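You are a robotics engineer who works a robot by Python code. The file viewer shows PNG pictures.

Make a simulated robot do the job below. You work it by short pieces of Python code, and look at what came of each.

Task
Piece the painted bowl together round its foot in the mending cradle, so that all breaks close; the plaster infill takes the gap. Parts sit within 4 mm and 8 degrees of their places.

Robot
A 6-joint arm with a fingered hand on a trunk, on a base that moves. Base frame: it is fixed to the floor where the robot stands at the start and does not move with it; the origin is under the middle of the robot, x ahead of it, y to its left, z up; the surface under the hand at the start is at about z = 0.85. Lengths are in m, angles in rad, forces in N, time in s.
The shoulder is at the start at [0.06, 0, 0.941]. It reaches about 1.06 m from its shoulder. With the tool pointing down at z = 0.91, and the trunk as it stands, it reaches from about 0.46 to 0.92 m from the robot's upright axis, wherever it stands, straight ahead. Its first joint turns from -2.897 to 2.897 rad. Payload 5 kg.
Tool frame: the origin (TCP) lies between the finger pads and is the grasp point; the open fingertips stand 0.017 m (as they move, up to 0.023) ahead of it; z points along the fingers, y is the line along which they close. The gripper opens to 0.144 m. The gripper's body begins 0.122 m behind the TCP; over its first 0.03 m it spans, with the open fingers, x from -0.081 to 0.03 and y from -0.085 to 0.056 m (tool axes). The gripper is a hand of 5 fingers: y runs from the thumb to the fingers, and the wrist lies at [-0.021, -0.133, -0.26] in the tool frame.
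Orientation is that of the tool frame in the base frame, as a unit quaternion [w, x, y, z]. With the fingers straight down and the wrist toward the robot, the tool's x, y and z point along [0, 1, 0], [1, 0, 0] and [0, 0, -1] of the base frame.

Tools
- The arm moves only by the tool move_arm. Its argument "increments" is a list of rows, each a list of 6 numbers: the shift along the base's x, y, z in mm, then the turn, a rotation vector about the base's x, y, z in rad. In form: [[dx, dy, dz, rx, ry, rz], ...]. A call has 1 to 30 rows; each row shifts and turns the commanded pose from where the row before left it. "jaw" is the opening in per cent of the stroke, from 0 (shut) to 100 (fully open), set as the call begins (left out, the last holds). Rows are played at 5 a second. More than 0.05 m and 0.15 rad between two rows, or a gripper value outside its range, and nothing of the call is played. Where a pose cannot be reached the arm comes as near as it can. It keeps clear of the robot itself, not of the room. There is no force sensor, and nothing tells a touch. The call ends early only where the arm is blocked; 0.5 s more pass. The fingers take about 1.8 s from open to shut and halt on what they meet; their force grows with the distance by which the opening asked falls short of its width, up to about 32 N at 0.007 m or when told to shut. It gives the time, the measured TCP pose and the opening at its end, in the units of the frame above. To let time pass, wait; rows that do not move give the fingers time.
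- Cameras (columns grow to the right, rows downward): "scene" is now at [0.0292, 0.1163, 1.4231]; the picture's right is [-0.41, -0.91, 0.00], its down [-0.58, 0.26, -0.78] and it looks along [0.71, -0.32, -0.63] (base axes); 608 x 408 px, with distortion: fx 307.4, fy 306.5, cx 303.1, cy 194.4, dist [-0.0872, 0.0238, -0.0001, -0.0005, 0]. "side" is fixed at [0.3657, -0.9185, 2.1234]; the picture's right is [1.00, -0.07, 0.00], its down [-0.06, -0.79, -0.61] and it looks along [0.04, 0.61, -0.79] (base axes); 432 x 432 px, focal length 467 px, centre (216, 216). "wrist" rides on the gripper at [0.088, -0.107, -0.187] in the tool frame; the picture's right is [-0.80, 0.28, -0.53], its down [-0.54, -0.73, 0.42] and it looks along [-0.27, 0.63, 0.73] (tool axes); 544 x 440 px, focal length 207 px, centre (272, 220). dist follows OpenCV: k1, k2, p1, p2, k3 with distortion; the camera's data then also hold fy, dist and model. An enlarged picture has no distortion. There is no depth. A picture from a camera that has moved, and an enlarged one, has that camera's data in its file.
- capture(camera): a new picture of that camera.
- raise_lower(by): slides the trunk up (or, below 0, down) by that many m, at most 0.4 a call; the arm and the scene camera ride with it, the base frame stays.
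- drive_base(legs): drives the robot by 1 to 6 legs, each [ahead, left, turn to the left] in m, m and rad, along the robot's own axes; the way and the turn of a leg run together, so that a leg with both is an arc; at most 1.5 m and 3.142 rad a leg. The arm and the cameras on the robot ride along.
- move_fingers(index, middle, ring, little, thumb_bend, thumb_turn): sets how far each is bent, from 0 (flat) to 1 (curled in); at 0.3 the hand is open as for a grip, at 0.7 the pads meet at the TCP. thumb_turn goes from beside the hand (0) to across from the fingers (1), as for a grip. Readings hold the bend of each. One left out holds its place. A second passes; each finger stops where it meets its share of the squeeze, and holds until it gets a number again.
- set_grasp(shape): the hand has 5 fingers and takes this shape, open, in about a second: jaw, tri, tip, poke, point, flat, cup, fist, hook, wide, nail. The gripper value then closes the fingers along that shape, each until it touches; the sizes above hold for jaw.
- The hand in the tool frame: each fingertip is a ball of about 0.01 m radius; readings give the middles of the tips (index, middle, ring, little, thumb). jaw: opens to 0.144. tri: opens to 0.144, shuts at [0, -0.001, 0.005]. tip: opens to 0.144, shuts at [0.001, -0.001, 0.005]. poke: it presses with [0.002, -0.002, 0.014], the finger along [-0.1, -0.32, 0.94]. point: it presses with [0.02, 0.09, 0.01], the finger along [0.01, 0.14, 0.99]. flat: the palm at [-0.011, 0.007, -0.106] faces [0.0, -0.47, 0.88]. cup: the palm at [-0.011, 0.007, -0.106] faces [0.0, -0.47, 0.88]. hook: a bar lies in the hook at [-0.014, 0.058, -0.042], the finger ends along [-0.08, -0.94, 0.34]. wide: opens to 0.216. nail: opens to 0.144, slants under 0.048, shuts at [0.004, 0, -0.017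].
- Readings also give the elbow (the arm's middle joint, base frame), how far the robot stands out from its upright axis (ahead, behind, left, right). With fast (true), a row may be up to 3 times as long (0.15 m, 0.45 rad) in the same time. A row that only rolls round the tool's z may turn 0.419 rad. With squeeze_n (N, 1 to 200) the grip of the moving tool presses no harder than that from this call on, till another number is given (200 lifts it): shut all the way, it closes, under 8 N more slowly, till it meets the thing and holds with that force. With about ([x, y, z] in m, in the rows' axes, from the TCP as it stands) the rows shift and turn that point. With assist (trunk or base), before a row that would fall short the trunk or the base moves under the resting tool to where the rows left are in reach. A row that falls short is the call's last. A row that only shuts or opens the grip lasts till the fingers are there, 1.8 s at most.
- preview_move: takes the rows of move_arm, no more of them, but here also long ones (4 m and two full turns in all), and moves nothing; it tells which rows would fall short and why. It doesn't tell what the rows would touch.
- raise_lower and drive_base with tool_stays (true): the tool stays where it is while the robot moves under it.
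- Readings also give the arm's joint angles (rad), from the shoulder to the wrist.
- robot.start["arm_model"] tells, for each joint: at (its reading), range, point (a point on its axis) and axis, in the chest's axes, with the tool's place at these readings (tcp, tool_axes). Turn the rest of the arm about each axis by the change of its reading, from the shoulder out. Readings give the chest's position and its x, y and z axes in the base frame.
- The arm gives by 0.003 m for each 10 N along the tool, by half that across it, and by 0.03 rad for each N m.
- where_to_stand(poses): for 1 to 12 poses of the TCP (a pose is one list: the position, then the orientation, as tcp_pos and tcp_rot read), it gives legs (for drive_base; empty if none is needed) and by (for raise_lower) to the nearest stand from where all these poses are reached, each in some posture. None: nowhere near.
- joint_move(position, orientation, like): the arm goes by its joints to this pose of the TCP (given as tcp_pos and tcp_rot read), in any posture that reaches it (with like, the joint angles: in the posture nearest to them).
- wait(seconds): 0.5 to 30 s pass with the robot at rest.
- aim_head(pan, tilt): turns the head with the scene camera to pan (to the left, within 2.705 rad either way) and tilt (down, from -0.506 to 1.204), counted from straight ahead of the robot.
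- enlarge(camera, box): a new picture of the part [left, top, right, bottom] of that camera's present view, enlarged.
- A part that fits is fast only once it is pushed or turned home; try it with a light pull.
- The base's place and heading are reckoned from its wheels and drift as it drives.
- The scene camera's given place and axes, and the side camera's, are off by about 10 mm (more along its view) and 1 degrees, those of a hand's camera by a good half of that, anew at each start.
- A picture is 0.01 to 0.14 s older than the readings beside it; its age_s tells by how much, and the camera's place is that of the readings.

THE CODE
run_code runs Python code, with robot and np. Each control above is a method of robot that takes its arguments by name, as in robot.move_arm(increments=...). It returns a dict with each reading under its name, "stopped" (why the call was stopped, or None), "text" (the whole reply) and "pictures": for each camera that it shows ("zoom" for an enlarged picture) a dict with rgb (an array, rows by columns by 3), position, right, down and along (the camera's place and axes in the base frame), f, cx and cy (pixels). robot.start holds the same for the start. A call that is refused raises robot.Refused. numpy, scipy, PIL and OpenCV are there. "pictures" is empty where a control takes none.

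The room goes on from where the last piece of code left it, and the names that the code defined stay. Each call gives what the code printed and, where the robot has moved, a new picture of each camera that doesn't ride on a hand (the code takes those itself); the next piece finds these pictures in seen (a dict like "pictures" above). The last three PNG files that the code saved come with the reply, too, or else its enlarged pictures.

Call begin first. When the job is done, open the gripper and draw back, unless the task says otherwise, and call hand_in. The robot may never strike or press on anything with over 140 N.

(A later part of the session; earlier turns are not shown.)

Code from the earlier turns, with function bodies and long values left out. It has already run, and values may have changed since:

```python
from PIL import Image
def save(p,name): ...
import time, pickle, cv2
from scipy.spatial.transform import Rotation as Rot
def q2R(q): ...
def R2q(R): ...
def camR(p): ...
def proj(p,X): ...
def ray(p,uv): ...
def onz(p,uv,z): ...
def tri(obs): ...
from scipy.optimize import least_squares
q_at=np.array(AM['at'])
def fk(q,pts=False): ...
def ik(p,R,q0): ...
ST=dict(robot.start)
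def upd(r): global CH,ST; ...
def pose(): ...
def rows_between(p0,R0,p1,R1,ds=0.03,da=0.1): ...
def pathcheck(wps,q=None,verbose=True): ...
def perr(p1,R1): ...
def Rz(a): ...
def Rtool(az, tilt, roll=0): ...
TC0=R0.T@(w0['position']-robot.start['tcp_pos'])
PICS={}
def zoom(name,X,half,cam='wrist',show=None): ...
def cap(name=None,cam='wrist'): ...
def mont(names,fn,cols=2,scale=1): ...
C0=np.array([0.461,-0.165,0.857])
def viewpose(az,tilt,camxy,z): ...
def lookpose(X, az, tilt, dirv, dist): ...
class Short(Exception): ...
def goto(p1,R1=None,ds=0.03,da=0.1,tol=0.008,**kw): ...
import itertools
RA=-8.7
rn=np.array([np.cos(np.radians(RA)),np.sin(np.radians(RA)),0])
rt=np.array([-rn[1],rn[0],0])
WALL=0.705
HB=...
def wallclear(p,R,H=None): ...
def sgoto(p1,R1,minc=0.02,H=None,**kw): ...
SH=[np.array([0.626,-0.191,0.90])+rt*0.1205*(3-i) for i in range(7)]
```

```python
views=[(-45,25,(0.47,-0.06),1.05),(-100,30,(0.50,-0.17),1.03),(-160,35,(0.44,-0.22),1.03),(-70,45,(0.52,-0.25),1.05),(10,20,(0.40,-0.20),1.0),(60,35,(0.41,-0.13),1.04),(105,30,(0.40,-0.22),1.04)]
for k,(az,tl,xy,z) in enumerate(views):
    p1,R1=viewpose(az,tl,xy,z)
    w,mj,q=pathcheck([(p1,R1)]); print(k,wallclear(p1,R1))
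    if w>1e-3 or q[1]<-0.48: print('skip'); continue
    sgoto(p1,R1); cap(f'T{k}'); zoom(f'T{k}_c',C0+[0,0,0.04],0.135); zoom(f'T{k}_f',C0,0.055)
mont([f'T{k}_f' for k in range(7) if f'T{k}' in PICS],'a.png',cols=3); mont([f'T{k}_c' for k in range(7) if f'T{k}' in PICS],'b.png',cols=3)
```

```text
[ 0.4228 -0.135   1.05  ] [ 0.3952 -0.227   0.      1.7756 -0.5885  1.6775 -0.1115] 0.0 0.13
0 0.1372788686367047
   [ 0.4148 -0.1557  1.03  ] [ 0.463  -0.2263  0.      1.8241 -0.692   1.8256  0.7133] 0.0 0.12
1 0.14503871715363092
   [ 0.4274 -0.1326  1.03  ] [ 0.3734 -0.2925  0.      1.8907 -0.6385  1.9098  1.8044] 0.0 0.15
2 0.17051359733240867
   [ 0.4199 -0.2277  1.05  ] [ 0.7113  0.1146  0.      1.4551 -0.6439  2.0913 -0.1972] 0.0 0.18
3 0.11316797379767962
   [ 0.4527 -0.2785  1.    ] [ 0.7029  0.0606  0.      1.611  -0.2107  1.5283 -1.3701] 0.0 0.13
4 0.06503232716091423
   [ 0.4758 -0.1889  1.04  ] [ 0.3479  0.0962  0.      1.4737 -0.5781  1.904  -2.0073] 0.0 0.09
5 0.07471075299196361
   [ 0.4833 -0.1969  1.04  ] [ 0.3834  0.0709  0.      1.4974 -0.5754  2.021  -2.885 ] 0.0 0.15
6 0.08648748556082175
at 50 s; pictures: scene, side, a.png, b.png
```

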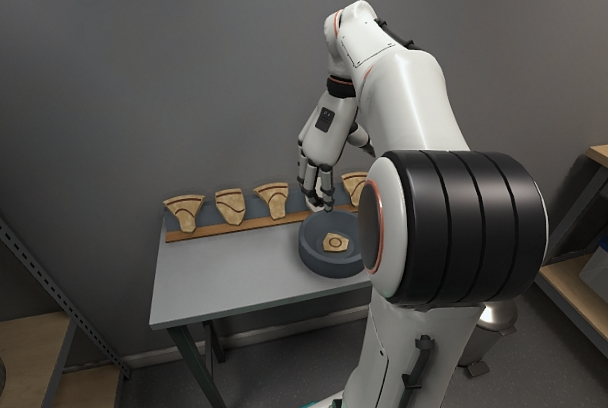

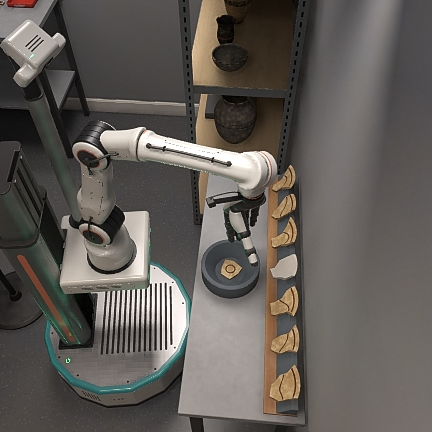

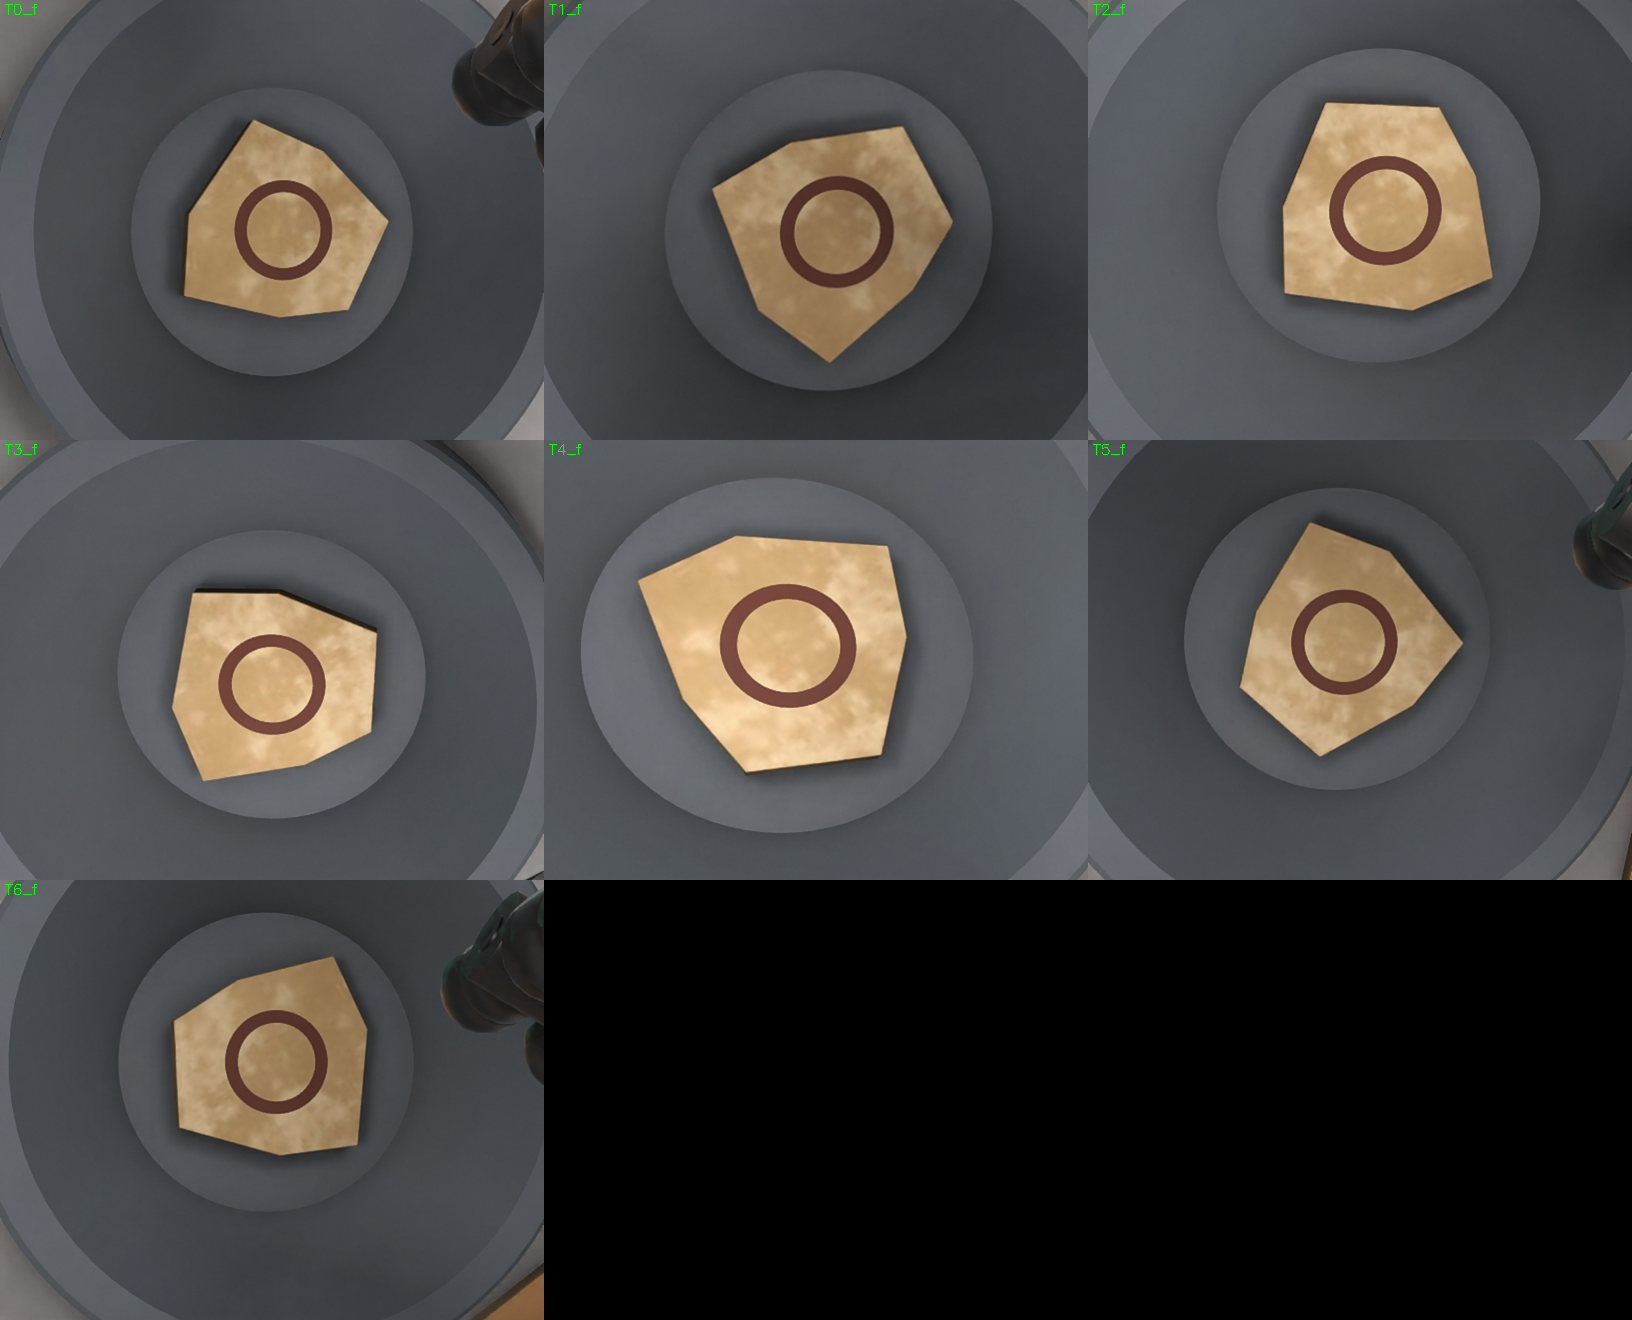

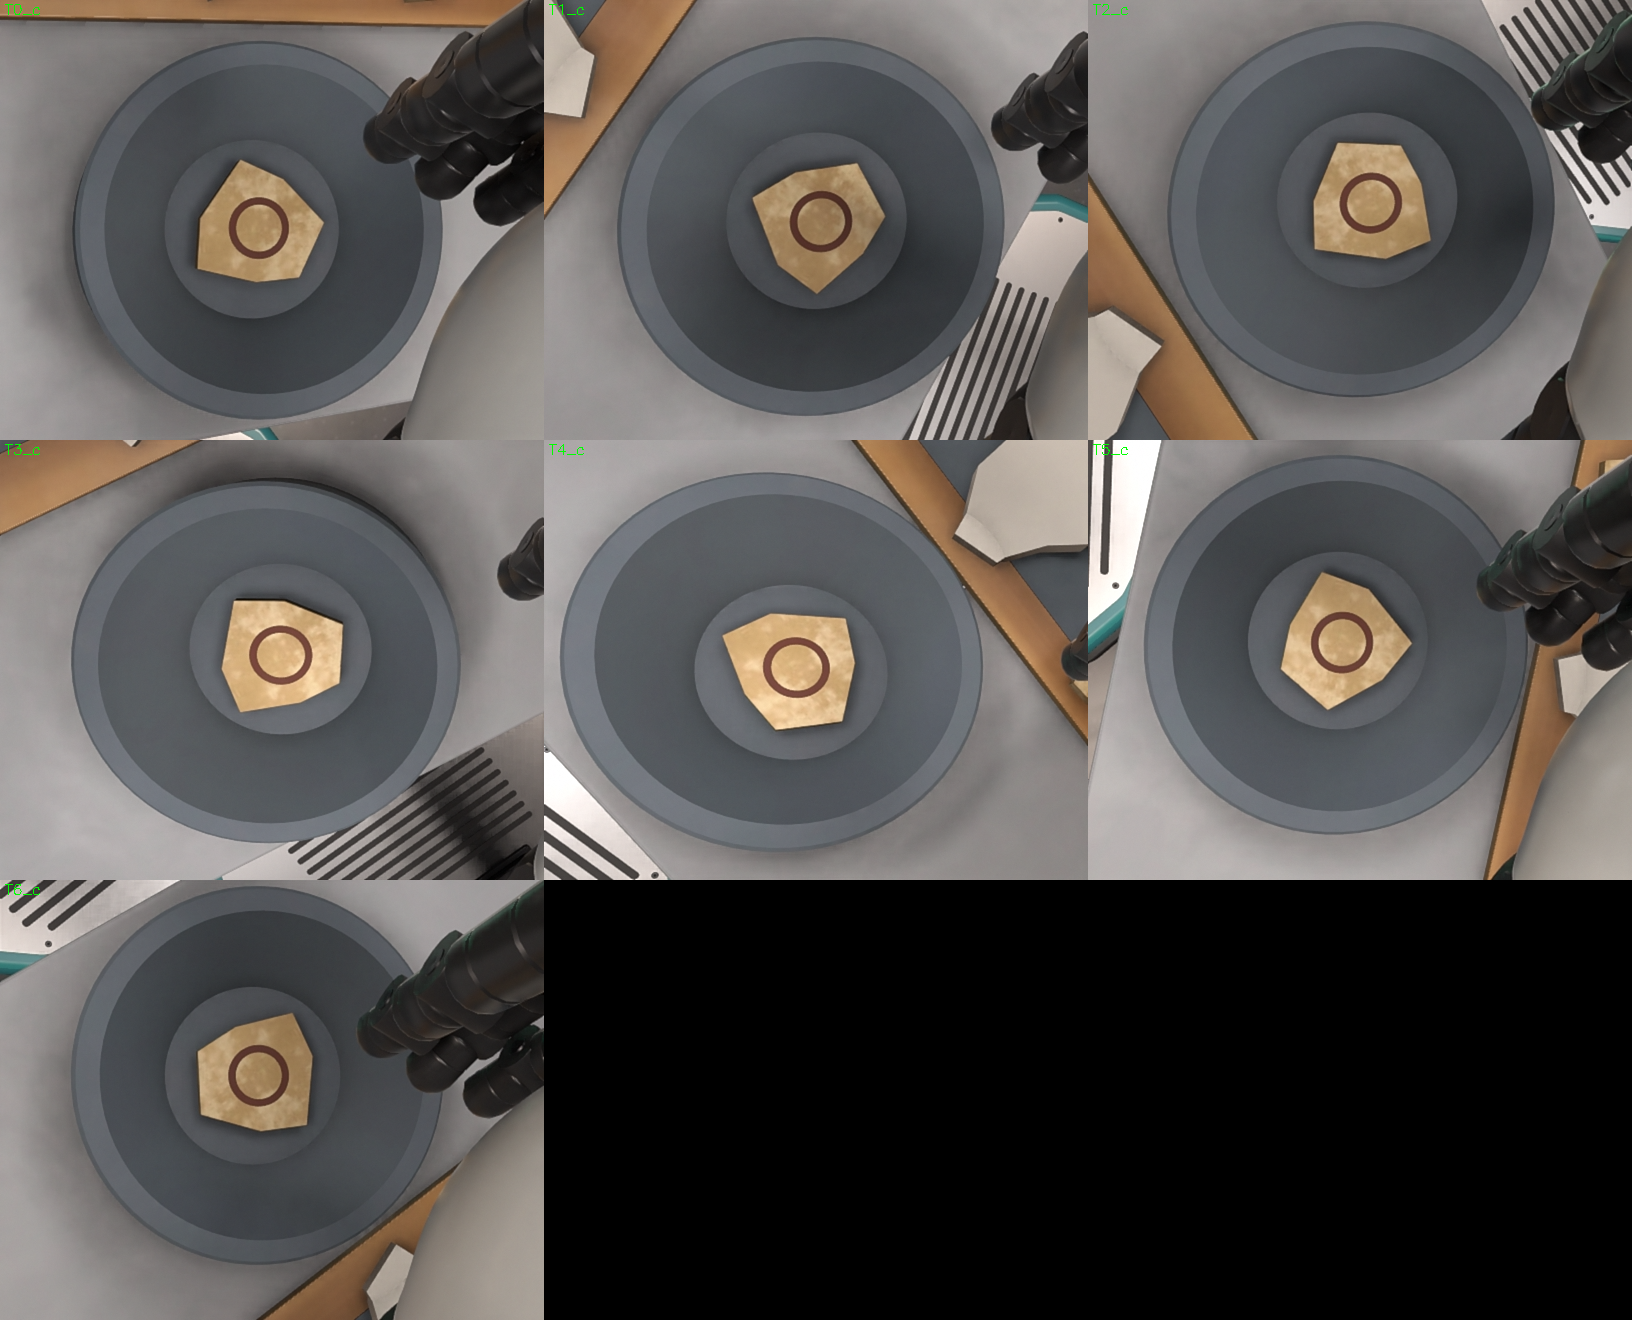

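```python
OBS=[]
def add(pic,off,pc,txt):
    for t in txt.split(';'):
        n,u,v=t.split(); OBS.append((pic,f'{pc}{n}',np.array([float(u)-off[0],float(v)-off[1]])))
add('C6_6',(0,0),6,'L0 183 377;L1 167 351;L2 126 294;L3 130 221;L4 93 150;L5 74 133;R0 286 384;R1 294 352;R2 351 296;R3 365 221;R4 381 145;R5 383 126')
add('C5_5',(0,440),5,'L0 179 812;L1 162 795;L2 160 720;L3 177 642;L4 134 574;L5 116 556;R0 262 819;R1 277 783;R2 331 718;R3 339 643;R4 375 582;R5 390 562')
add('C4_4',(544,440),4,'L0 731 834;L1 716 793;L2 718 717;L3 676 655;L4 665 579;L5 660 556;R0 846 815;R1 851 790;R2 876 716;R3 899 650;R4 961 600;R5 986 586')
add('C3_3',(0,0),3,'L0 204 398;L1 182 354;L2 141 294;L3 150 210;L4 163 127;L5 163 105;R0 292 360;R1 290 340;R2 338 277;R3 403 224;R4 419 147;R5 417 127')
add('C2_2',(544,0),2,'L0 761 387;L1 743 342;L2 749 265;L3 712 207;L4 652 150;L5 624 139;R0 857 366;R1 864 338;R2 884 266;R3 943 210;R4 966 142;R5 967 121')
add('C1_1',(0,440),1,'L0 233 796;L1 216 773;L2 188 712;L3 161 652;L4 179 567;L5 180 544;R0 306 817;R1 328 779;R2 387 722;R3 405 650;R4 406 571;R5 399 549')
add('C0_0',(544,440),0,'L0 784 805;L1 763 777;L2 757 704;L3 700 648;L4 640 579;L5 615 564;R0 860 817;R1 884 775;R2 894 704;R3 950 650;R4 1005 600;R5 1030 587')
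add('S_0',(0,0),0,'L0 156 256;L1 173 249;L5 262 137;R5 262 279;R0 150 283;R1 177 291;R2 209 275')
add('S_1',(432,0),1,'L0 595 259;L1 612 248;L3 664 172;L5 713 158;L4 700 156;R0 580 288;R1 610 301;R2 634 298;R5 718 250')
add('S_2',(864,0),2,'L0 1003 249;L1 1033 244;L2 1072 216;L5 1121 121;R0 1010 296;R1 1029 299;R2 1063 283;R3 1090 282;R5 1141 270')
add('S_3',(1296,0),3,'L0 1428 235;L1 1458 226;L2 1487 181;L4 1567 146;L5 1580 147;R0 1448 283;R1 1461 286;R2 1490 283;R3 1522 289;R4 1562 273;R5 1577 273')
add('S_4',(0,432),4,'L0 134 660;L1 163 654;L2 203 632;L3 231 586;L4 268 561;L5 281 560;R0 141 727;R1 158 731;R3 240 709;R5 274 739')
add('S_5',(432,432),5,'L0 572 645;L1 585 635;L2 626 613;L3 669 603;L5 711 550;R0 562 697;R1 590 714;R2 623 719;R3 668 703;R5 719 716')
add('S_6',(864,432),6,'L0 999 638;L1 1015 629;L2 1050 582;L3 1096 566;L5 1139 518;R0 987 709;R1 1011 716;R2 1044 738;R5 1157 722')
add('H_0',(0,0),0,'L5 198 152;R5 454 118;L0 325 325;R0 376 325;L2 297 247;R2 390 246')
add('H_1',(608,0),1,'L5 839 145;R5 986 121;L0 923 327;R0 977 332;R2 1012 255')
add('H_2',(0,410),2,'L5 182 586;R5 389 545;L0 307 758;R0 372 741;L2 279 672;R2 369 668;R3 392 610')
add('H_3',(608,410),3,'L5 833 570;R5 986 553;R3 997 617')
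add('H_4',(0,0),4,'L5 205 177;R5 388 157;L0 290 353;R0 355 339')
add('H_5',(608,0),5,'L5 816 182;R5 951 161;L0 882 343;R0 934 341;R2 951 268;R3 940 216')
add('H_6',(0,410),6,'L5 198 605;R5 334 581;L0 280 755;R0 338 752;R2 354 688')
add('B1_1',(0,0),1,'L5 245 29;R5 424 155;L0 157 306;R0 206 367;R2 325 322;L3 172 110')
add('B2_2',(544,0),2,'L5 696 9;R5 986 191;L0 672 331;R0 766 375;L1 683 290;R2 838 297;R3 920 262;L2 731 208')
add('B3_3',(0,440),3,'L5 236 479;R5 435 634;L0 112 772;R0 210 799;L1 120 728;R1 220 785;L2 120 636;R3 375 716;R2 298 739')
add('B4_4',(544,440),4,'L5 742 477;R5 991 676;L0 648 773;R0 754 831;L2 703 660;L3 700 573;R3 888 693')
add('B5_5',(0,0),5,'L5 187 43;R5 407 198;L0 99 317;R0 163 376;L2 136 219;R2 275 322;R3 324 248;L3 191 154')
add('B6_6',(544,0),6,'L5 686 32;R5 941 199;L0 639 335;R0 720 401;L2 639 215;R2 827 350')
add('A0_0',(0,0),0,'L5 197 17;R5 485 219;L0 158 312;R0 211 362;L1 157 286;L2 204 203;R1 256 345;R2 302 285')
add('B1_0',(0,440),0,'R5 484 662;L0 153 748;R0 207 803;L1 156 719;L2 192 636;R1 259 792;R2 304 729')
add('C6_5',(544,0),5,'L5 569 118;R5 916 126;R0 813 384;L0 718 378;L1 698 362;L2 670 287;L3 670 207;R3 871 208;R2 879 285')
FT={'t0f':((0,440),[(104,633),(179,574),(315,555),(347,636),(343,746),(231,783),(164,731)]),
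'T0_f':((0,0),[(184,295),(189,214),(254,120),(324,151),(388,221),(348,309),(280,317)]),
'T1_f':((544,0),[(829,362),(759,311),(712,188),(791,143),(903,127),(953,222),(913,290)]),
'T2_f':((1088,0),[(1493,277),(1413,310),(1285,293),(1283,207),(1326,103),(1439,107),(1476,176)]),
'T3_f':((0,440),[(204,781),(172,708),(193,593),(279,594),(377,633),(371,732),(305,765)]),
'T4_f':((544,440),[(638,581),(736,536),(888,546),(906,636),(881,754),(746,771),(684,700)]),
'T5_f':((1088,440),[(1310,522),(1390,551),(1463,643),(1413,705),(1320,756),(1240,687),(1257,610)]),
'T6_f':((0,880),[(333,957),(367,1029),(357,1145),(280,1155),(179,1127),(174,1021),(238,980)]),
'H_f':((608,410),[(832,618),(863,558),(921,568),(986,602),(973,657),(918,668),(841,661)]),
'S_f':((0,0),[(196,159),(244,168),(294,209),(272,245),(220,276),(169,245),(172,205)])}
F0=np.array([onz(PICS['t0f'],np.array(u)-(0,440),0.865) for u in FT['t0f'][1]])
for k,(off,L) in FT.items():
    L=np.array(L,float)-off; P=proj(PICS[k],F0); P=P-P.mean(0)+L.mean(0)
    s=min(range(7),key=lambda s:np.abs(np.roll(L,s,0)-P).sum()); L=np.roll(L,s,0)
    print(k,s,np.abs(L-P).max())
    for j in range(7): OBS.append((k,f'F{j}',L[j]))
# nominal tool pose per stop
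wst={}
for k,p in PICS.items():
    if p['cam']=='wrist': wst.setdefault(p['stop'],p)
TCm=np.mean([p['tool'][1].T@(p['position']-p['tool'][0]) for p in wst.values()],0)
RCm=Rot.from_matrix([p['tool'][1].T@camR(p) for p in wst.values()]).mean().as_matrix(); print(TCm)
def toolest(p):
    Ra=p['tool'][1]; Rb=Rot.from_matrix(camR(p)).as_matrix()@RCm.T; R=Rot.from_matrix([Ra,Rb]).mean().as_matrix()
    return (p['tool'][0]+p['position']-R@TCm)/2,R
def rv2R(v): return cv2.Rodrigues(np.array(v,float))[0]
def campose(p,he,fix,dstop=None):
    if p['cam']=='wrist':
        t,R=p.setdefault('te',None) or toolest(p); p['te']=(t,R)
        if dstop is not None: t=t+dstop[:3]; R=rv2R(dstop[3:])@R
        return t+R@(TCm+he[:3]), R@rv2R(he[3:6])@RCm
    d=fix[p['cam']]
    return p['position']+d[:3], rv2R(d[3:])@Rot.from_matrix(camR(p)).as_matrix()
def pj(p,cp,X):
    c=(np.atleast_2d(X)-cp[0])@cp[1]
    return np.c_[p['f']*c[:,0]/c[:,2]+p['cx'],p.get('fy',p['f'])*c[:,1]/c[:,2]+p['cy']]
from collections import Counter,defaultdict
cnt=Counter(o[1] for o in OBS); names=sorted(n for n in cnt if cnt[n]>=2); ni={n:i for i,n in enumerate(names)}
O=[o for o in OBS if o[1] in ni]
stops=sorted({PICS[o[0]]['stop'] for o in O if PICS[o[0]]['cam']=='wrist'}); si={s:i for i,s in enumerate(stops)}
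X0=np.array([tri([(PICS[o[0]],o[2]) for o in O if o[1]==n]) for n in names])
byp=defaultdict(list)
for o in O: byp[o[0]].append(o)
def unpack(x):
    return x[:6],{'scene':x[6:12],'side':x[12:18]},x[18:18+6*len(stops)].reshape(-1,6),x[18+6*len(stops):].reshape(-1,3)
def res(x):
    he,fix,ds,X=unpack(x); r=[]
    for k,os_ in byp.items():
        p=PICS[k]; cp=campose(p,he,fix,ds[si[p['stop']]] if p['cam']=='wrist' else None)
        r.append(((pj(p,cp,X[[ni[o[1]] for o in os_]])+0.0)-np.array([o[2] for o in os_])).ravel()/0.8)
    r+= [he[:3]/0.006,he[3:]/0.012]+[np.r_[f[:3]/0.015,f[3:]/0.02] for f in fix.values()]+[(ds[:,:3]/0.0006).ravel(),(ds[:,3:]/0.001).ravel()]
    return np.concatenate(r)
x0=np.r_[np.zeros(18+6*len(stops)),X0.ravel()]
s=least_squares(res,x0,loss='soft_l1',x_scale=0.001)
HE,FIX,DS,X=unpack(s.x); print(s.cost,HE,FIX); print(DS.std(0))
rr=res(s.x)[:2*len(O)].reshape(-1,2)*0.8; print('rms',rr.std())
oo=[o for k in byp for o in byp[k]]
for o,e in zip(oo,rr):
    if np.abs(e).max()>2: print(o[0],o[1],e)
XP={n:X[ni[n]] for n in names}
for n in names: print(n,XP[n],round(XP[n]@rn,4))
```

```text
t0f 0 0.014394843701211357
T0_f 0 1.46517396769039
T1_f 0 0.7936492837296498
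T2_f 0 1.2916720498013774
T3_f 0 0.7497263347341914
T4_f 0 1.1484487264711163
T5_f 0 1.1024051478089802
T6_f 0 1.2782864087187704
H_f 1 5.676301490061519
S_f 0 3.3152329804202054
[ 0.0869 -0.1073 -0.1878]
206.22128399287664 [-0.0046  0.0043  0.0062  0.0085  0.0083  0.0034] {'scene': array([-0.0073,  0.0049,  0.0175, -0.0154,  0.0062,  0.0135]), 'side': array([-0.0031,  0.0091, -0.0006,  0.0035,  0.0062, -0.0009])}
[0.0004 0.0004 0.0003 0.0002 0.0002 0.0003]
rms 0.905094672929913
C5_5 5R2 [-0.2338  2.0379]
C4_4 4L3 [-0.3563  2.6092]
C2_2 2R2 [-1.6339  5.4516]
C1_1 1R2 [-3.5612  0.6226]
C0_0 0R2 [-1.4228  4.596 ]
S_0 0L0 [ 4.1098 -0.8546]
S_0 0L1 [ 2.7007 -0.1255]
S_0 0R5 [ 0.1459 -4.0765]
S_0 0R1 [-3.4788  1.6554]
S_0 0R2 [-1.4313  3.0603]
S_1 1R1 [-6.2428  0.1197]
S_1 1R2 [-3.0318  1.4281]
S_2 2L1 [-2.2561  0.2862]
S_2 2L2 [-3.3012  0.1311]
S_2 2R3 [2.0342 0.195 ]
S_3 3R2 [ 4.4051 -1.1251]
S_6 6L1 [ 2.2438 -0.1874]
S_6 6L3 [-3.1823  0.3665]
H_1 1R2 [ 3.0465 -2.9977]
H_5 5L0 [ 2.9821 -0.0751]
B3_3 3R2 [-3.4108  1.5267]
B5_5 5L0 [0.9634 3.5907]
B5_5 5R2 [ 2.4991 -2.0713]
A0_0 0L1 [ 0.0327 -2.4034]
B1_0 0R1 [ 0.2267 -2.2328]
C6_5 5L0 [-3.5864 -0.3389]
0L0 [0.6412 0.1796 0.8671] 0.6066
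0L1 [0.6512 0.1838 0.8671] 0.6159
0L2 [0.6685 0.1829 0.8914] 0.6331
0L5 [0.7003 0.2112 0.9309] 0.6603
0R0 [0.6323 0.1588 0.867 ] 0.601
0R1 [0.6444 0.1488 0.8683] 0.6145
0R2 [0.6622 0.1446 0.8846] 0.6327
0R5 [0.6819 0.1052 0.9308] 0.6582
1L0 [0.6264 0.0617 0.8659] 0.6098
1L1 [0.6345 0.0658 0.8681] 0.6172
1L3 [0.6632 0.0836 0.9111] 0.6429
1L4 [0.6807 0.0781 0.9307] 0.6611
1L5 [0.6877 0.0763 0.9303] 0.6682
1R0 [0.6144 0.0403 0.8658] 0.6012
1R1 [0.6256 0.0301 0.8659] 0.6138
1R2 [0.6364 0.0145 0.8868] 0.6269
1R5 [0.6798 0.0123 0.93  ] 0.6701
2L0 [ 0.5986 -0.0519  0.8666] 0.5996
2L1 [ 0.614  -0.0497  0.866 ] 0.6144
2L2 [ 0.6319 -0.0507  0.892 ] 0.6323
2L5 [ 0.6614 -0.0173  0.9301] 0.6564
2R0 [ 0.5982 -0.0829  0.8669] 0.6039
2R1 [ 0.6066 -0.087   0.8688] 0.6128
2R2 [ 0.6229 -0.0914  0.8887] 0.6295
2R3 [ 0.6331 -0.107   0.9114] 0.642
2R5 [ 0.6549 -0.1143  0.9305] 0.6647
3L0 [ 0.5782 -0.1668  0.8664] 0.5968
3L1 [ 0.5933 -0.1631  0.867 ] 0.6112
3L2 [ 0.609  -0.151   0.8896] 0.6248
3L4 [ 0.6443 -0.1583  0.9301] 0.6608
3L5 [ 0.6506 -0.1597  0.9303] 0.6673
3R0 [ 0.5839 -0.1965  0.8672] 0.6069
3R1 [ 0.5907 -0.1978  0.8659] 0.6139
3R2 [ 0.6032 -0.2107  0.8901] 0.6281
3R3 [ 0.6114 -0.2275  0.9108] 0.6388
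3R4 [ 0.6292 -0.231   0.9302] 0.6569
3R5 [ 0.6356 -0.232   0.9305] 0.6634
4L0 [ 0.5624 -0.2825  0.8671] 0.5986
4L1 [ 0.5761 -0.2807  0.8672] 0.612
4L2 [ 0.5942 -0.2814  0.8892] 0.63
4L3 [ 0.6078 -0.2693  0.9102] 0.6415
4L4 [ 0.6237 -0.2671  0.9301] 0.6569
4L5 [ 0.6303 -0.2672  0.9302] 0.6634
4R0 [ 0.5605 -0.3185  0.8662] 0.6022
4R1 [ 0.568  -0.3218  0.8678] 0.6101
4R3 [ 0.6007 -0.3336  0.9103] 0.6442
4R5 [ 0.6108 -0.3582  0.9298] 0.658
5L0 [ 0.551  -0.3985  0.8667] 0.6049
5L1 [ 0.5571 -0.395   0.8669] 0.6104
5L2 [ 0.5747 -0.3942  0.8904] 0.6278
5L3 [ 0.5917 -0.3994  0.9101] 0.6453
5L5 [ 0.6112 -0.3843  0.9305] 0.6623
5R0 [ 0.543  -0.4227  0.8665] 0.6007
5R1 [ 0.5542 -0.4312  0.8641] 0.613
5R2 [ 0.5655 -0.4447  0.8901] 0.6262
5R3 [ 0.5841 -0.4463  0.9103] 0.6449
5R5 [ 0.6013 -0.461   0.9298] 0.6641
6L0 [ 0.531  -0.5188  0.8654] 0.6034
6L1 [ 0.5396 -0.5157  0.8666] 0.6114
6L2 [ 0.5543 -0.5035  0.8892] 0.6241
6L3 [ 0.5702 -0.5051  0.9098] 0.64
6L5 [ 0.5899 -0.4925  0.9302] 0.6576
6R0 [ 0.5214 -0.5488  0.8663] 0.5984
6R1 [ 0.5308 -0.5533  0.8687] 0.6084
6R2 [ 0.541  -0.5692  0.8892] 0.6209
6R5 [ 0.5822 -0.5775  0.9298] 0.6629
F0 [ 0.4425 -0.1263  0.8745] 0.4565
F1 [ 0.4664 -0.1334  0.8741] 0.4812
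F2 [ 0.4908 -0.1604  0.8744] 0.5095
F3 [ 0.4761 -0.1802  0.8746] 0.4979
F4 [ 0.4489 -0.1964  0.8741] 0.4734
F5 [ 0.4245 -0.1761  0.8745] 0.4463
F6 [ 0.4281 -0.1535  0.8746] 0.4464
at 50 s; pictures: none, as the robot has not moved
```

```python
DSD={s_:DS[si[s_]] for s_ in stops}
def cp_(k):
    p=PICS[k] if isinstance(k,str) else k
    return campose(p,HE,FIX,DSD.get(p['stop']) if p['cam']=='wrist' else None)
def P2(k,X): return pj(PICS[k] if isinstance(k,str) else k,cp_(k),X)
def RAY(k,uv):
    p=PICS[k] if isinstance(k,str) else k; c,R=cp_(k); d=R@np.array([(uv[0]-p['cx'])/p['f'],(uv[1]-p['cy'])/p.get('fy',p['f']),1]); return c,d/np.linalg.norm(d)
def ONZ(k,uv,z):
    c,d=RAY(k,uv); return c+d*(z-c[2])/d[2]
def TRI(obs):
    A=np.zeros((3,3));b=np.zeros(3)
    for k,uv in obs:
        c,d=RAY(k,uv);M=np.eye(3)-np.outer(d,d);A+=M;b+=M@c
    X=np.linalg.solve(A,b); return X,[np.round(P2(k,X)[0]-uv,1) for k,uv in obs]
def sh(X): return np.round([X@rn,X@rt,X[2]],4)
for nm,o in dict(wedge_front_R=[('C6_6',(387,330)),('S_6',(1027-864,811-432)),('H_6',(377,731-410))],
  wedge_ridge_R=[('C6_6',(417,201)),('S_6',(1118-864,790-432))],wedge_back_R=[('C6_6',(411,149)),('S_6',(1160-864,794-432)),('B6_6',(961-544,271))],
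  board_R=[('C6_6',(401,422)),('S_6',(950-864,811-432)),('H_6',(415,770-410))],
  table_L=[('C0_0',(559-544,557-440)),('A0_0',(118,83)),('S_0',(308,208))]).items():
    X_,e=TRI(o); print(nm,sh(X_),e)
for v in (417,422,433):
    print(v,[sh(ONZ('C6_6',(441,v),h)) for h in (0,0.07,0.1)])
im=PICS['C6_6']['rgb'][380:440,420:544]; Image.fromarray(cv2.resize(im,None,fx=7,fy=7,interpolation=cv2.INTER_CUBIC)).save('a.png')
mont(['C6'],'b.png',cols=1,scale=2)
```

```text
wedge_front_R [ 0.6163 -0.5026  0.8588] [array([ 0.4, -0.9]), array([-0.3, -0.4]), array([0.1, 0.4])]
wedge_ridge_R [ 0.6499 -0.5028  0.8999] [array([-0.5, -1.5]), array([-1.2,  0.4])]
wedge_back_R [ 0.6676 -0.503   0.9005] [array([-0. , -0.6]), array([-0.1, -0.2]), array([-0. ,  0.5])]
board_R [ 0.5839 -0.5045  0.8567] [array([ 0.5, -0. ]), array([ 0.5, -0.6]), array([0.2, 0.4])]
table_L [0.6984 0.3368 0.8479] [array([ 2. , -0.7]), array([-1.5, -0.5]), array([-0.1, -0. ])]
417 [array([ 0.7055, -0.8672,  0.    ]), array([ 0.6956, -0.8388,  0.07  ]), array([ 0.6913, -0.8266,  0.1   ])]
422 [array([ 0.6998, -0.8665,  0.    ]), array([ 0.6903, -0.8381,  0.07  ]), array([ 0.6862, -0.8259,  0.1   ])]
433 [array([ 0.6875, -0.8648,  0.    ]), array([ 0.6786, -0.8365,  0.07  ]), array([ 0.6748, -0.8243,  0.1   ])]
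at 50 s; pictures: a.png, b.png
```

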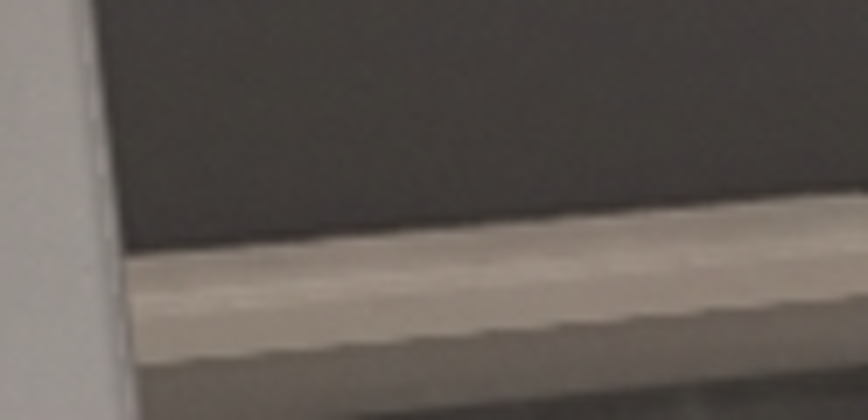

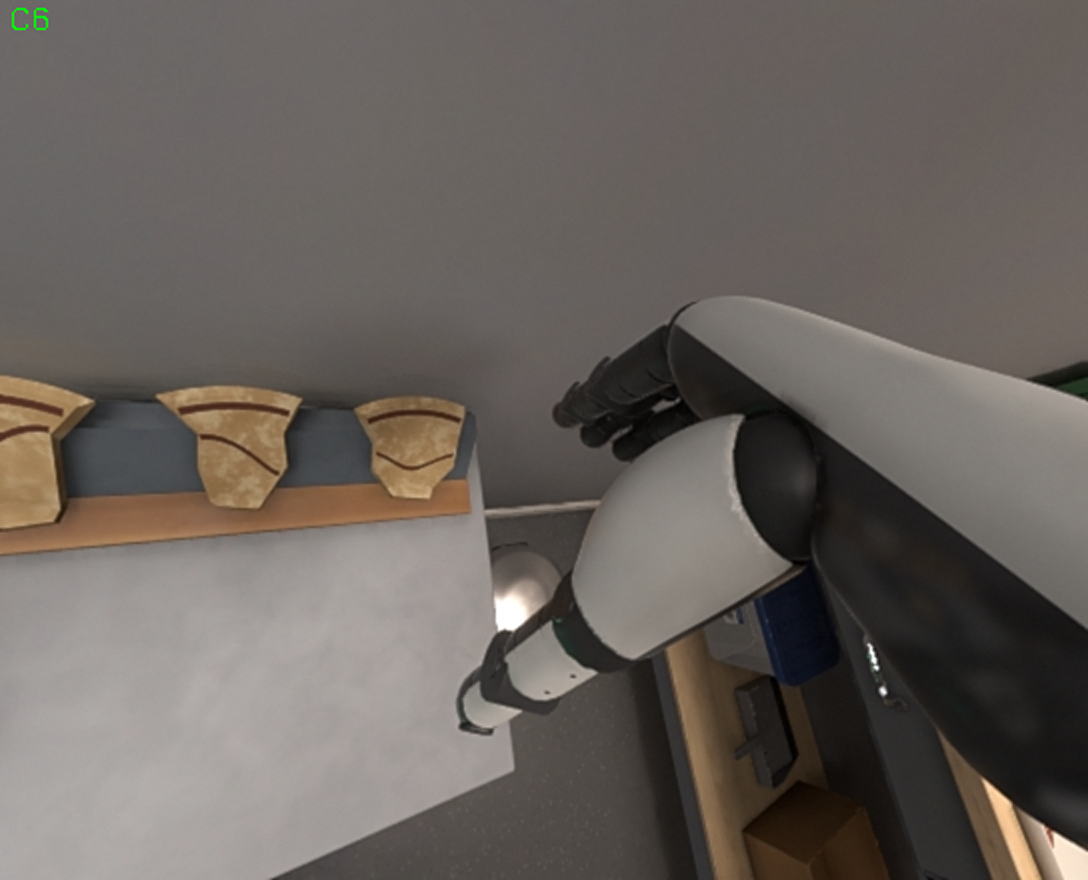

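```python
WALL=0.695
RA=-9.1
rn=np.array([np.cos(np.radians(RA)),np.sin(np.radians(RA)),0]); rt=np.array([-rn[1],rn[0],0])
cs=cp_('H')[0]
pT=np.array([0.42,0.05,1.10])
xv=cs-(pT+[0.03,0,0.06]); xv/=np.linalg.norm(xv)
for tl in (0,15,30):
    yv=np.array([0.15,1,0]); yv=yv-xv*(yv@xv); yv/=np.linalg.norm(yv)
    Rp=np.c_[xv,yv,np.cross(xv,yv)]@Rot.from_euler('x',tl,degrees=True).as_matrix()
    print(tl,wallclear(pT,Rp)); pathcheck([(pT,Rp)])
    print(robot.preview_move(increments=rows_between(*pose(),pT,Rp))['text'])
```

```text
0 0.06387262321811982
   [0.42 0.05 1.1 ] [ 0.2097  0.164   0.      1.4458 -0.4876  2.7368 -2.4531] 0.0 0.17
every row is in reach
fingertips at the last pose, as now bent (base frame): [[0.421, 0.134, 1.101], [0.441, 0.131, 1.086], [0.463, 0.129, 1.079], [0.496, 0.121, 1.09], [0.403, -0.03, 1.098]]
15 0.050138010939130395
   [0.42 0.05 1.1 ] [ 0.0694  0.2002  0.      1.3531 -0.8057  2.8623 -2.5304] 0.0063 0.15
would fall short: row 9 (row 9: joint 5 at its end (1 is at the shoulder); short by 0.029 m and 0.087 rad; the last pose is in reach with the trunk moved by 0.05 m; with assist the robot looks for a place from which the rows are in reach)
fingertips at the last pose, as now bent (base frame): [[0.409, 0.131, 1.084], [0.429, 0.128, 1.069], [0.451, 0.127, 1.061], [0.485, 0.126, 1.072], [0.415, -0.03, 1.117]]
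30 0.04699587996305932
   [0.42 0.05 1.1 ] [-0.0736  0.2089  0.      1.341  -1.0199  2.8623 -2.5189] 0.0223 0.18
would fall short: row 8, 9 (row 8: joint 5 at its end (1 is at the shoulder); short by 0.026 m and 0.07 rad; the last pose is in reach with the trunk moved by 0.05 m; with assist the robot looks for a place from which the rows are in reach)
fingertips at the last pose, as now bent (base frame): [[0.397, 0.123, 1.068], [0.417, 0.12, 1.053], [0.439, 0.12, 1.044], [0.473, 0.126, 1.053], [0.427, -0.024, 1.134]]
at 50 s; pictures: scene, side
```

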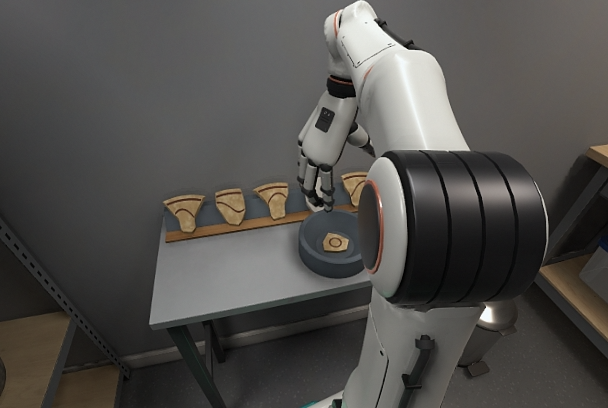

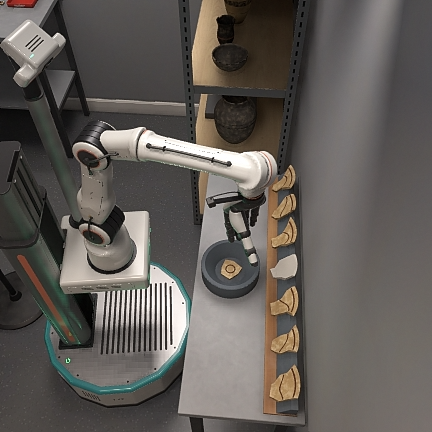

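```python
Rp=np.c_[xv,yv,np.cross(xv,yv)]
sgoto(pT,Rp)
def handpic(name):
    cap(cam='scene'); p,R=pose()
    z=zoom(name,p+R@np.array([0,0.0,-0.06]),0.17,cam='scene'); z['tips']=np.array(ST['fingertips']); z['bend']=ST['bend']
    print(name,ST['bend'],ST['gripper_width'],ST['fingertips'])
def handdraw(name,x=0.009):
    z=PICS[name]; im=cv2.resize(z['rgb'],None,fx=1.5,fy=1.5,interpolation=cv2.INTER_CUBIC); p,R=z['tool']
    W=lambda v:(P2(z,p+R@np.array(v))[0]*1.5+0.25).round().astype(int)
    for y in np.arange(-0.1,0.121,0.02):
        cv2.line(im,tuple(W([x,y,-0.2])),tuple(W([x,y,0.04])),(0,255,0) if abs(y)<1e-6 else (0,130,200),1)
    for zz in np.arange(-0.2,0.041,0.02):
        cv2.line(im,tuple(W([x,-0.1,zz])),tuple(W([x,0.12,zz])),(0,255,0) if abs(zz)<1e-6 else (0,130,200),1)
    for t in z['tips']: cv2.circle(im,tuple(W(t)),3,(255,0,0),-1)
    return im
handpic('h_open')
upd(robot.move_arm(increments=[[0]*6],jaw=10)); upd(robot.wait(seconds=1)); handpic('h_10')
mont([handdraw('h_open'),handdraw('h_10')],'a.png',cols=1)
```

```text
h_open [0.3, 0.3, 0.3, 0.3, 0.3, 0.97] 0.1439 [[0.0086, 0.0808, 0.0055], [-0.0154, 0.0823, 0.0067], [-0.039, 0.0836, 0.0], [-0.0612, 0.0803, -0.0268], [0.0004, -0.0824, 0.0027]]
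h_10 [0.66, 0.66, 0.66, 0.66, 0.66, 1.0] 0.0135 [[0.0073, 0.0163, 0.0058], [-0.0149, 0.017, 0.0054], [-0.039, 0.0172, -0.0004], [-0.0599, 0.0211, -0.0166], [-0.0001, -0.0176, 0.0039]]
at 57 s; pictures: scene, side, a.png
```

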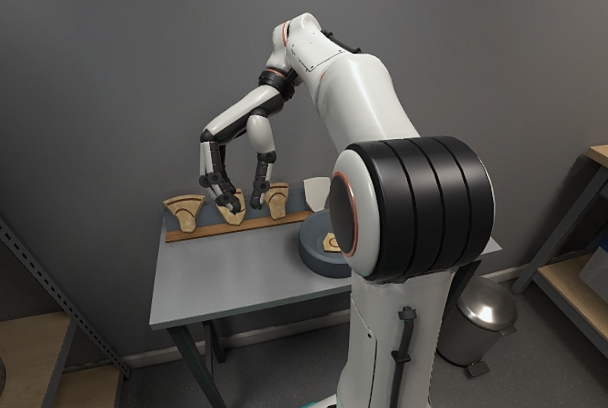

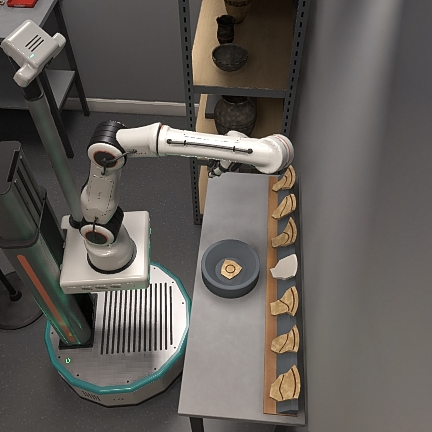

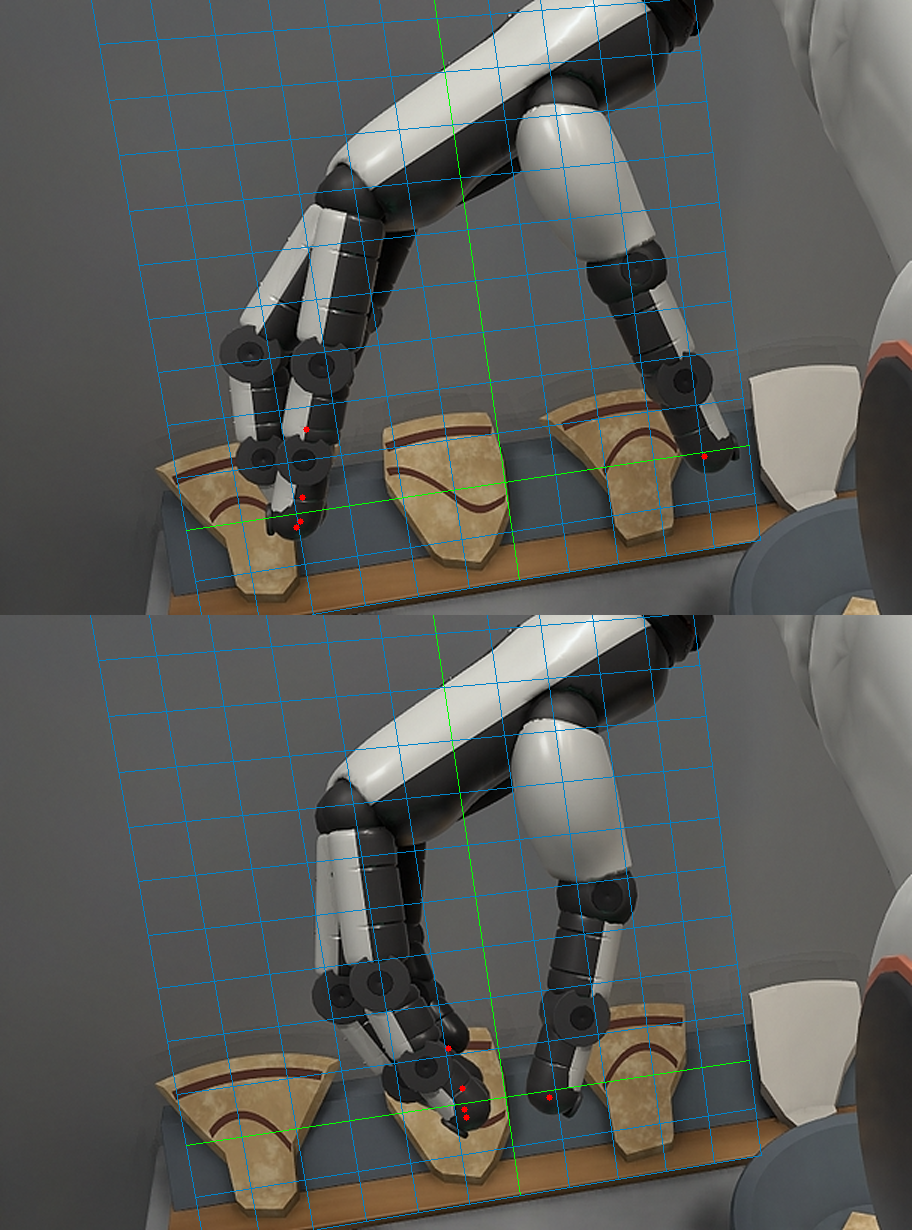

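```python
FK_=[]
upd(robot.move_fingers(thumb_bend=0.3,thumb_turn=1.0))
for b in (0.4,0.5,0.6,0.7,0.8,0.9,1.0):
    upd(robot.move_fingers(index=b,middle=b,ring=b,little=b)); upd(robot.wait(seconds=0.5)); handpic(f'hf{b}')
upd(robot.move_fingers(index=0.3,middle=0.3,ring=0.3,little=0.3)); upd(robot.wait(seconds=1))
for b in (0.5,0.6,0.7,0.8,0.9,1.0):
    upd(robot.move_fingers(thumb_bend=b)); upd(robot.wait(seconds=0.5)); handpic(f'ht{b}')
cr=lambda im: im[:,170:780]
mont([cr(handdraw(k)) for k in ('hf0.5','hf0.7','hf0.8','hf1.0','ht0.8','ht1.0')],'a.png',cols=3)
```

```text
hf0.4 [0.4, 0.4, 0.4, 0.44, 0.34, 0.97] 0.1315 [[0.0077, 0.0643, 0.0051], [-0.0153, 0.0639, 0.0058], [-0.0396, 0.0645, 0.0011], [-0.0592, 0.0618, -0.0182], [0.0, -0.0825, 0.003]]
hf0.5 [0.5, 0.5, 0.5, 0.5, 0.34, 0.97] 0.1136 [[0.0073, 0.0463, 0.0059], [-0.0157, 0.0459, 0.0066], [-0.0388, 0.047, -0.0008], [-0.0618, 0.0488, -0.0174], [0.0014, -0.0825, 0.0028]]
hf0.6 [0.6, 0.6, 0.6, 0.6, 0.34, 0.97] 0.0958 [[0.0098, 0.0284, 0.0057], [-0.0152, 0.0278, 0.0064], [-0.039, 0.0291, -0.0003], [-0.0596, 0.0321, -0.0169], [0.0014, -0.0825, 0.0028]]
hf0.7 [0.7, 0.7, 0.7, 0.7, 0.33, 0.98] 0.0781 [[0.0092, 0.0097, 0.0049], [-0.0145, 0.0109, 0.0056], [-0.0389, 0.011, -0.0002], [-0.0604, 0.0139, -0.0175], [0.0014, -0.0825, 0.0028]]
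hf0.8 [0.78, 0.8, 0.79, 0.79, 0.34, 0.98] 0.0556 [[0.0071, -0.0147, -0.0152], [-0.0136, -0.0136, -0.0228], [-0.0371, -0.0148, -0.0235], [-0.0496, -0.0113, -0.0363], [0.0003, -0.0832, 0.0034]]
hf0.9 [0.87, 0.9, 0.89, 0.89, 0.33, 0.99] 0.0601 [[0.0063, -0.0244, -0.0427], [-0.0127, -0.0201, -0.0564], [-0.0337, -0.0263, -0.0572], [-0.0469, -0.0208, -0.068], [0.0003, -0.0832, 0.0034]]
hf1.0 [0.95, 1.0, 0.98, 1.0, 0.33, 0.99] 0.0839 [[0.0065, -0.0179, -0.0711], [-0.0131, -0.0093, -0.0825], [-0.0344, -0.0177, -0.0856], [-0.0514, -0.0136, -0.0941], [0.0003, -0.0832, 0.0034]]
ht0.5 [0.58, 0.39, 0.43, 0.62, 0.5, 1.0] 0.0694 [[0.0075, 0.0369, 0.0003], [-0.0148, 0.0685, 0.0011], [-0.0374, 0.0596, -0.0039], [-0.0539, 0.034, -0.0255], [-0.0001, -0.048, 0.0041]]
ht0.6 [0.4, 0.3, 0.3, 0.46, 0.49, 1.0] 0.0771 [[0.0079, 0.0624, 0.0079], [-0.0158, 0.0824, 0.0057], [-0.0389, 0.0829, 0.0004], [-0.0573, 0.0592, -0.0202], [0.0004, -0.0274, 0.0039]]
ht0.7 [0.31, 0.3, 0.3, 0.3, 0.73, 1.0] 0.0731 [[0.0072, 0.0787, 0.0051], [-0.0158, 0.0824, 0.0057], [-0.0389, 0.0829, 0.0004], [-0.0603, 0.0798, -0.026], [0.0015, -0.009, 0.0036]]
ht0.8 [0.31, 0.3, 0.3, 0.3, 0.82, 1.0] 0.0497 [[0.0072, 0.0787, 0.0051], [-0.0158, 0.0824, 0.0057], [-0.0389, 0.0829, 0.0004], [-0.0603, 0.0798, -0.026], [0.0057, 0.0144, -0.0084]]
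ht0.9 [0.31, 0.3, 0.3, 0.3, 1.0, 0.69] 0.0464 [[0.0072, 0.0787, 0.0051], [-0.0158, 0.0824, 0.0057], [-0.0389, 0.0829, 0.0004], [-0.0611, 0.0796, -0.0265], [0.0227, 0.0228, -0.0142]]
ht1.0 [0.31, 0.3, 0.3, 0.29, 1.0, 0.45] 0.0517 [[0.0072, 0.0787, 0.0051], [-0.0158, 0.0824, 0.0057], [-0.0389, 0.0829, 0.0004], [-0.0629, 0.0795, -0.0268], [0.0448, 0.0316, -0.0231]]
at 83 s; pictures: scene, side, a.png
```

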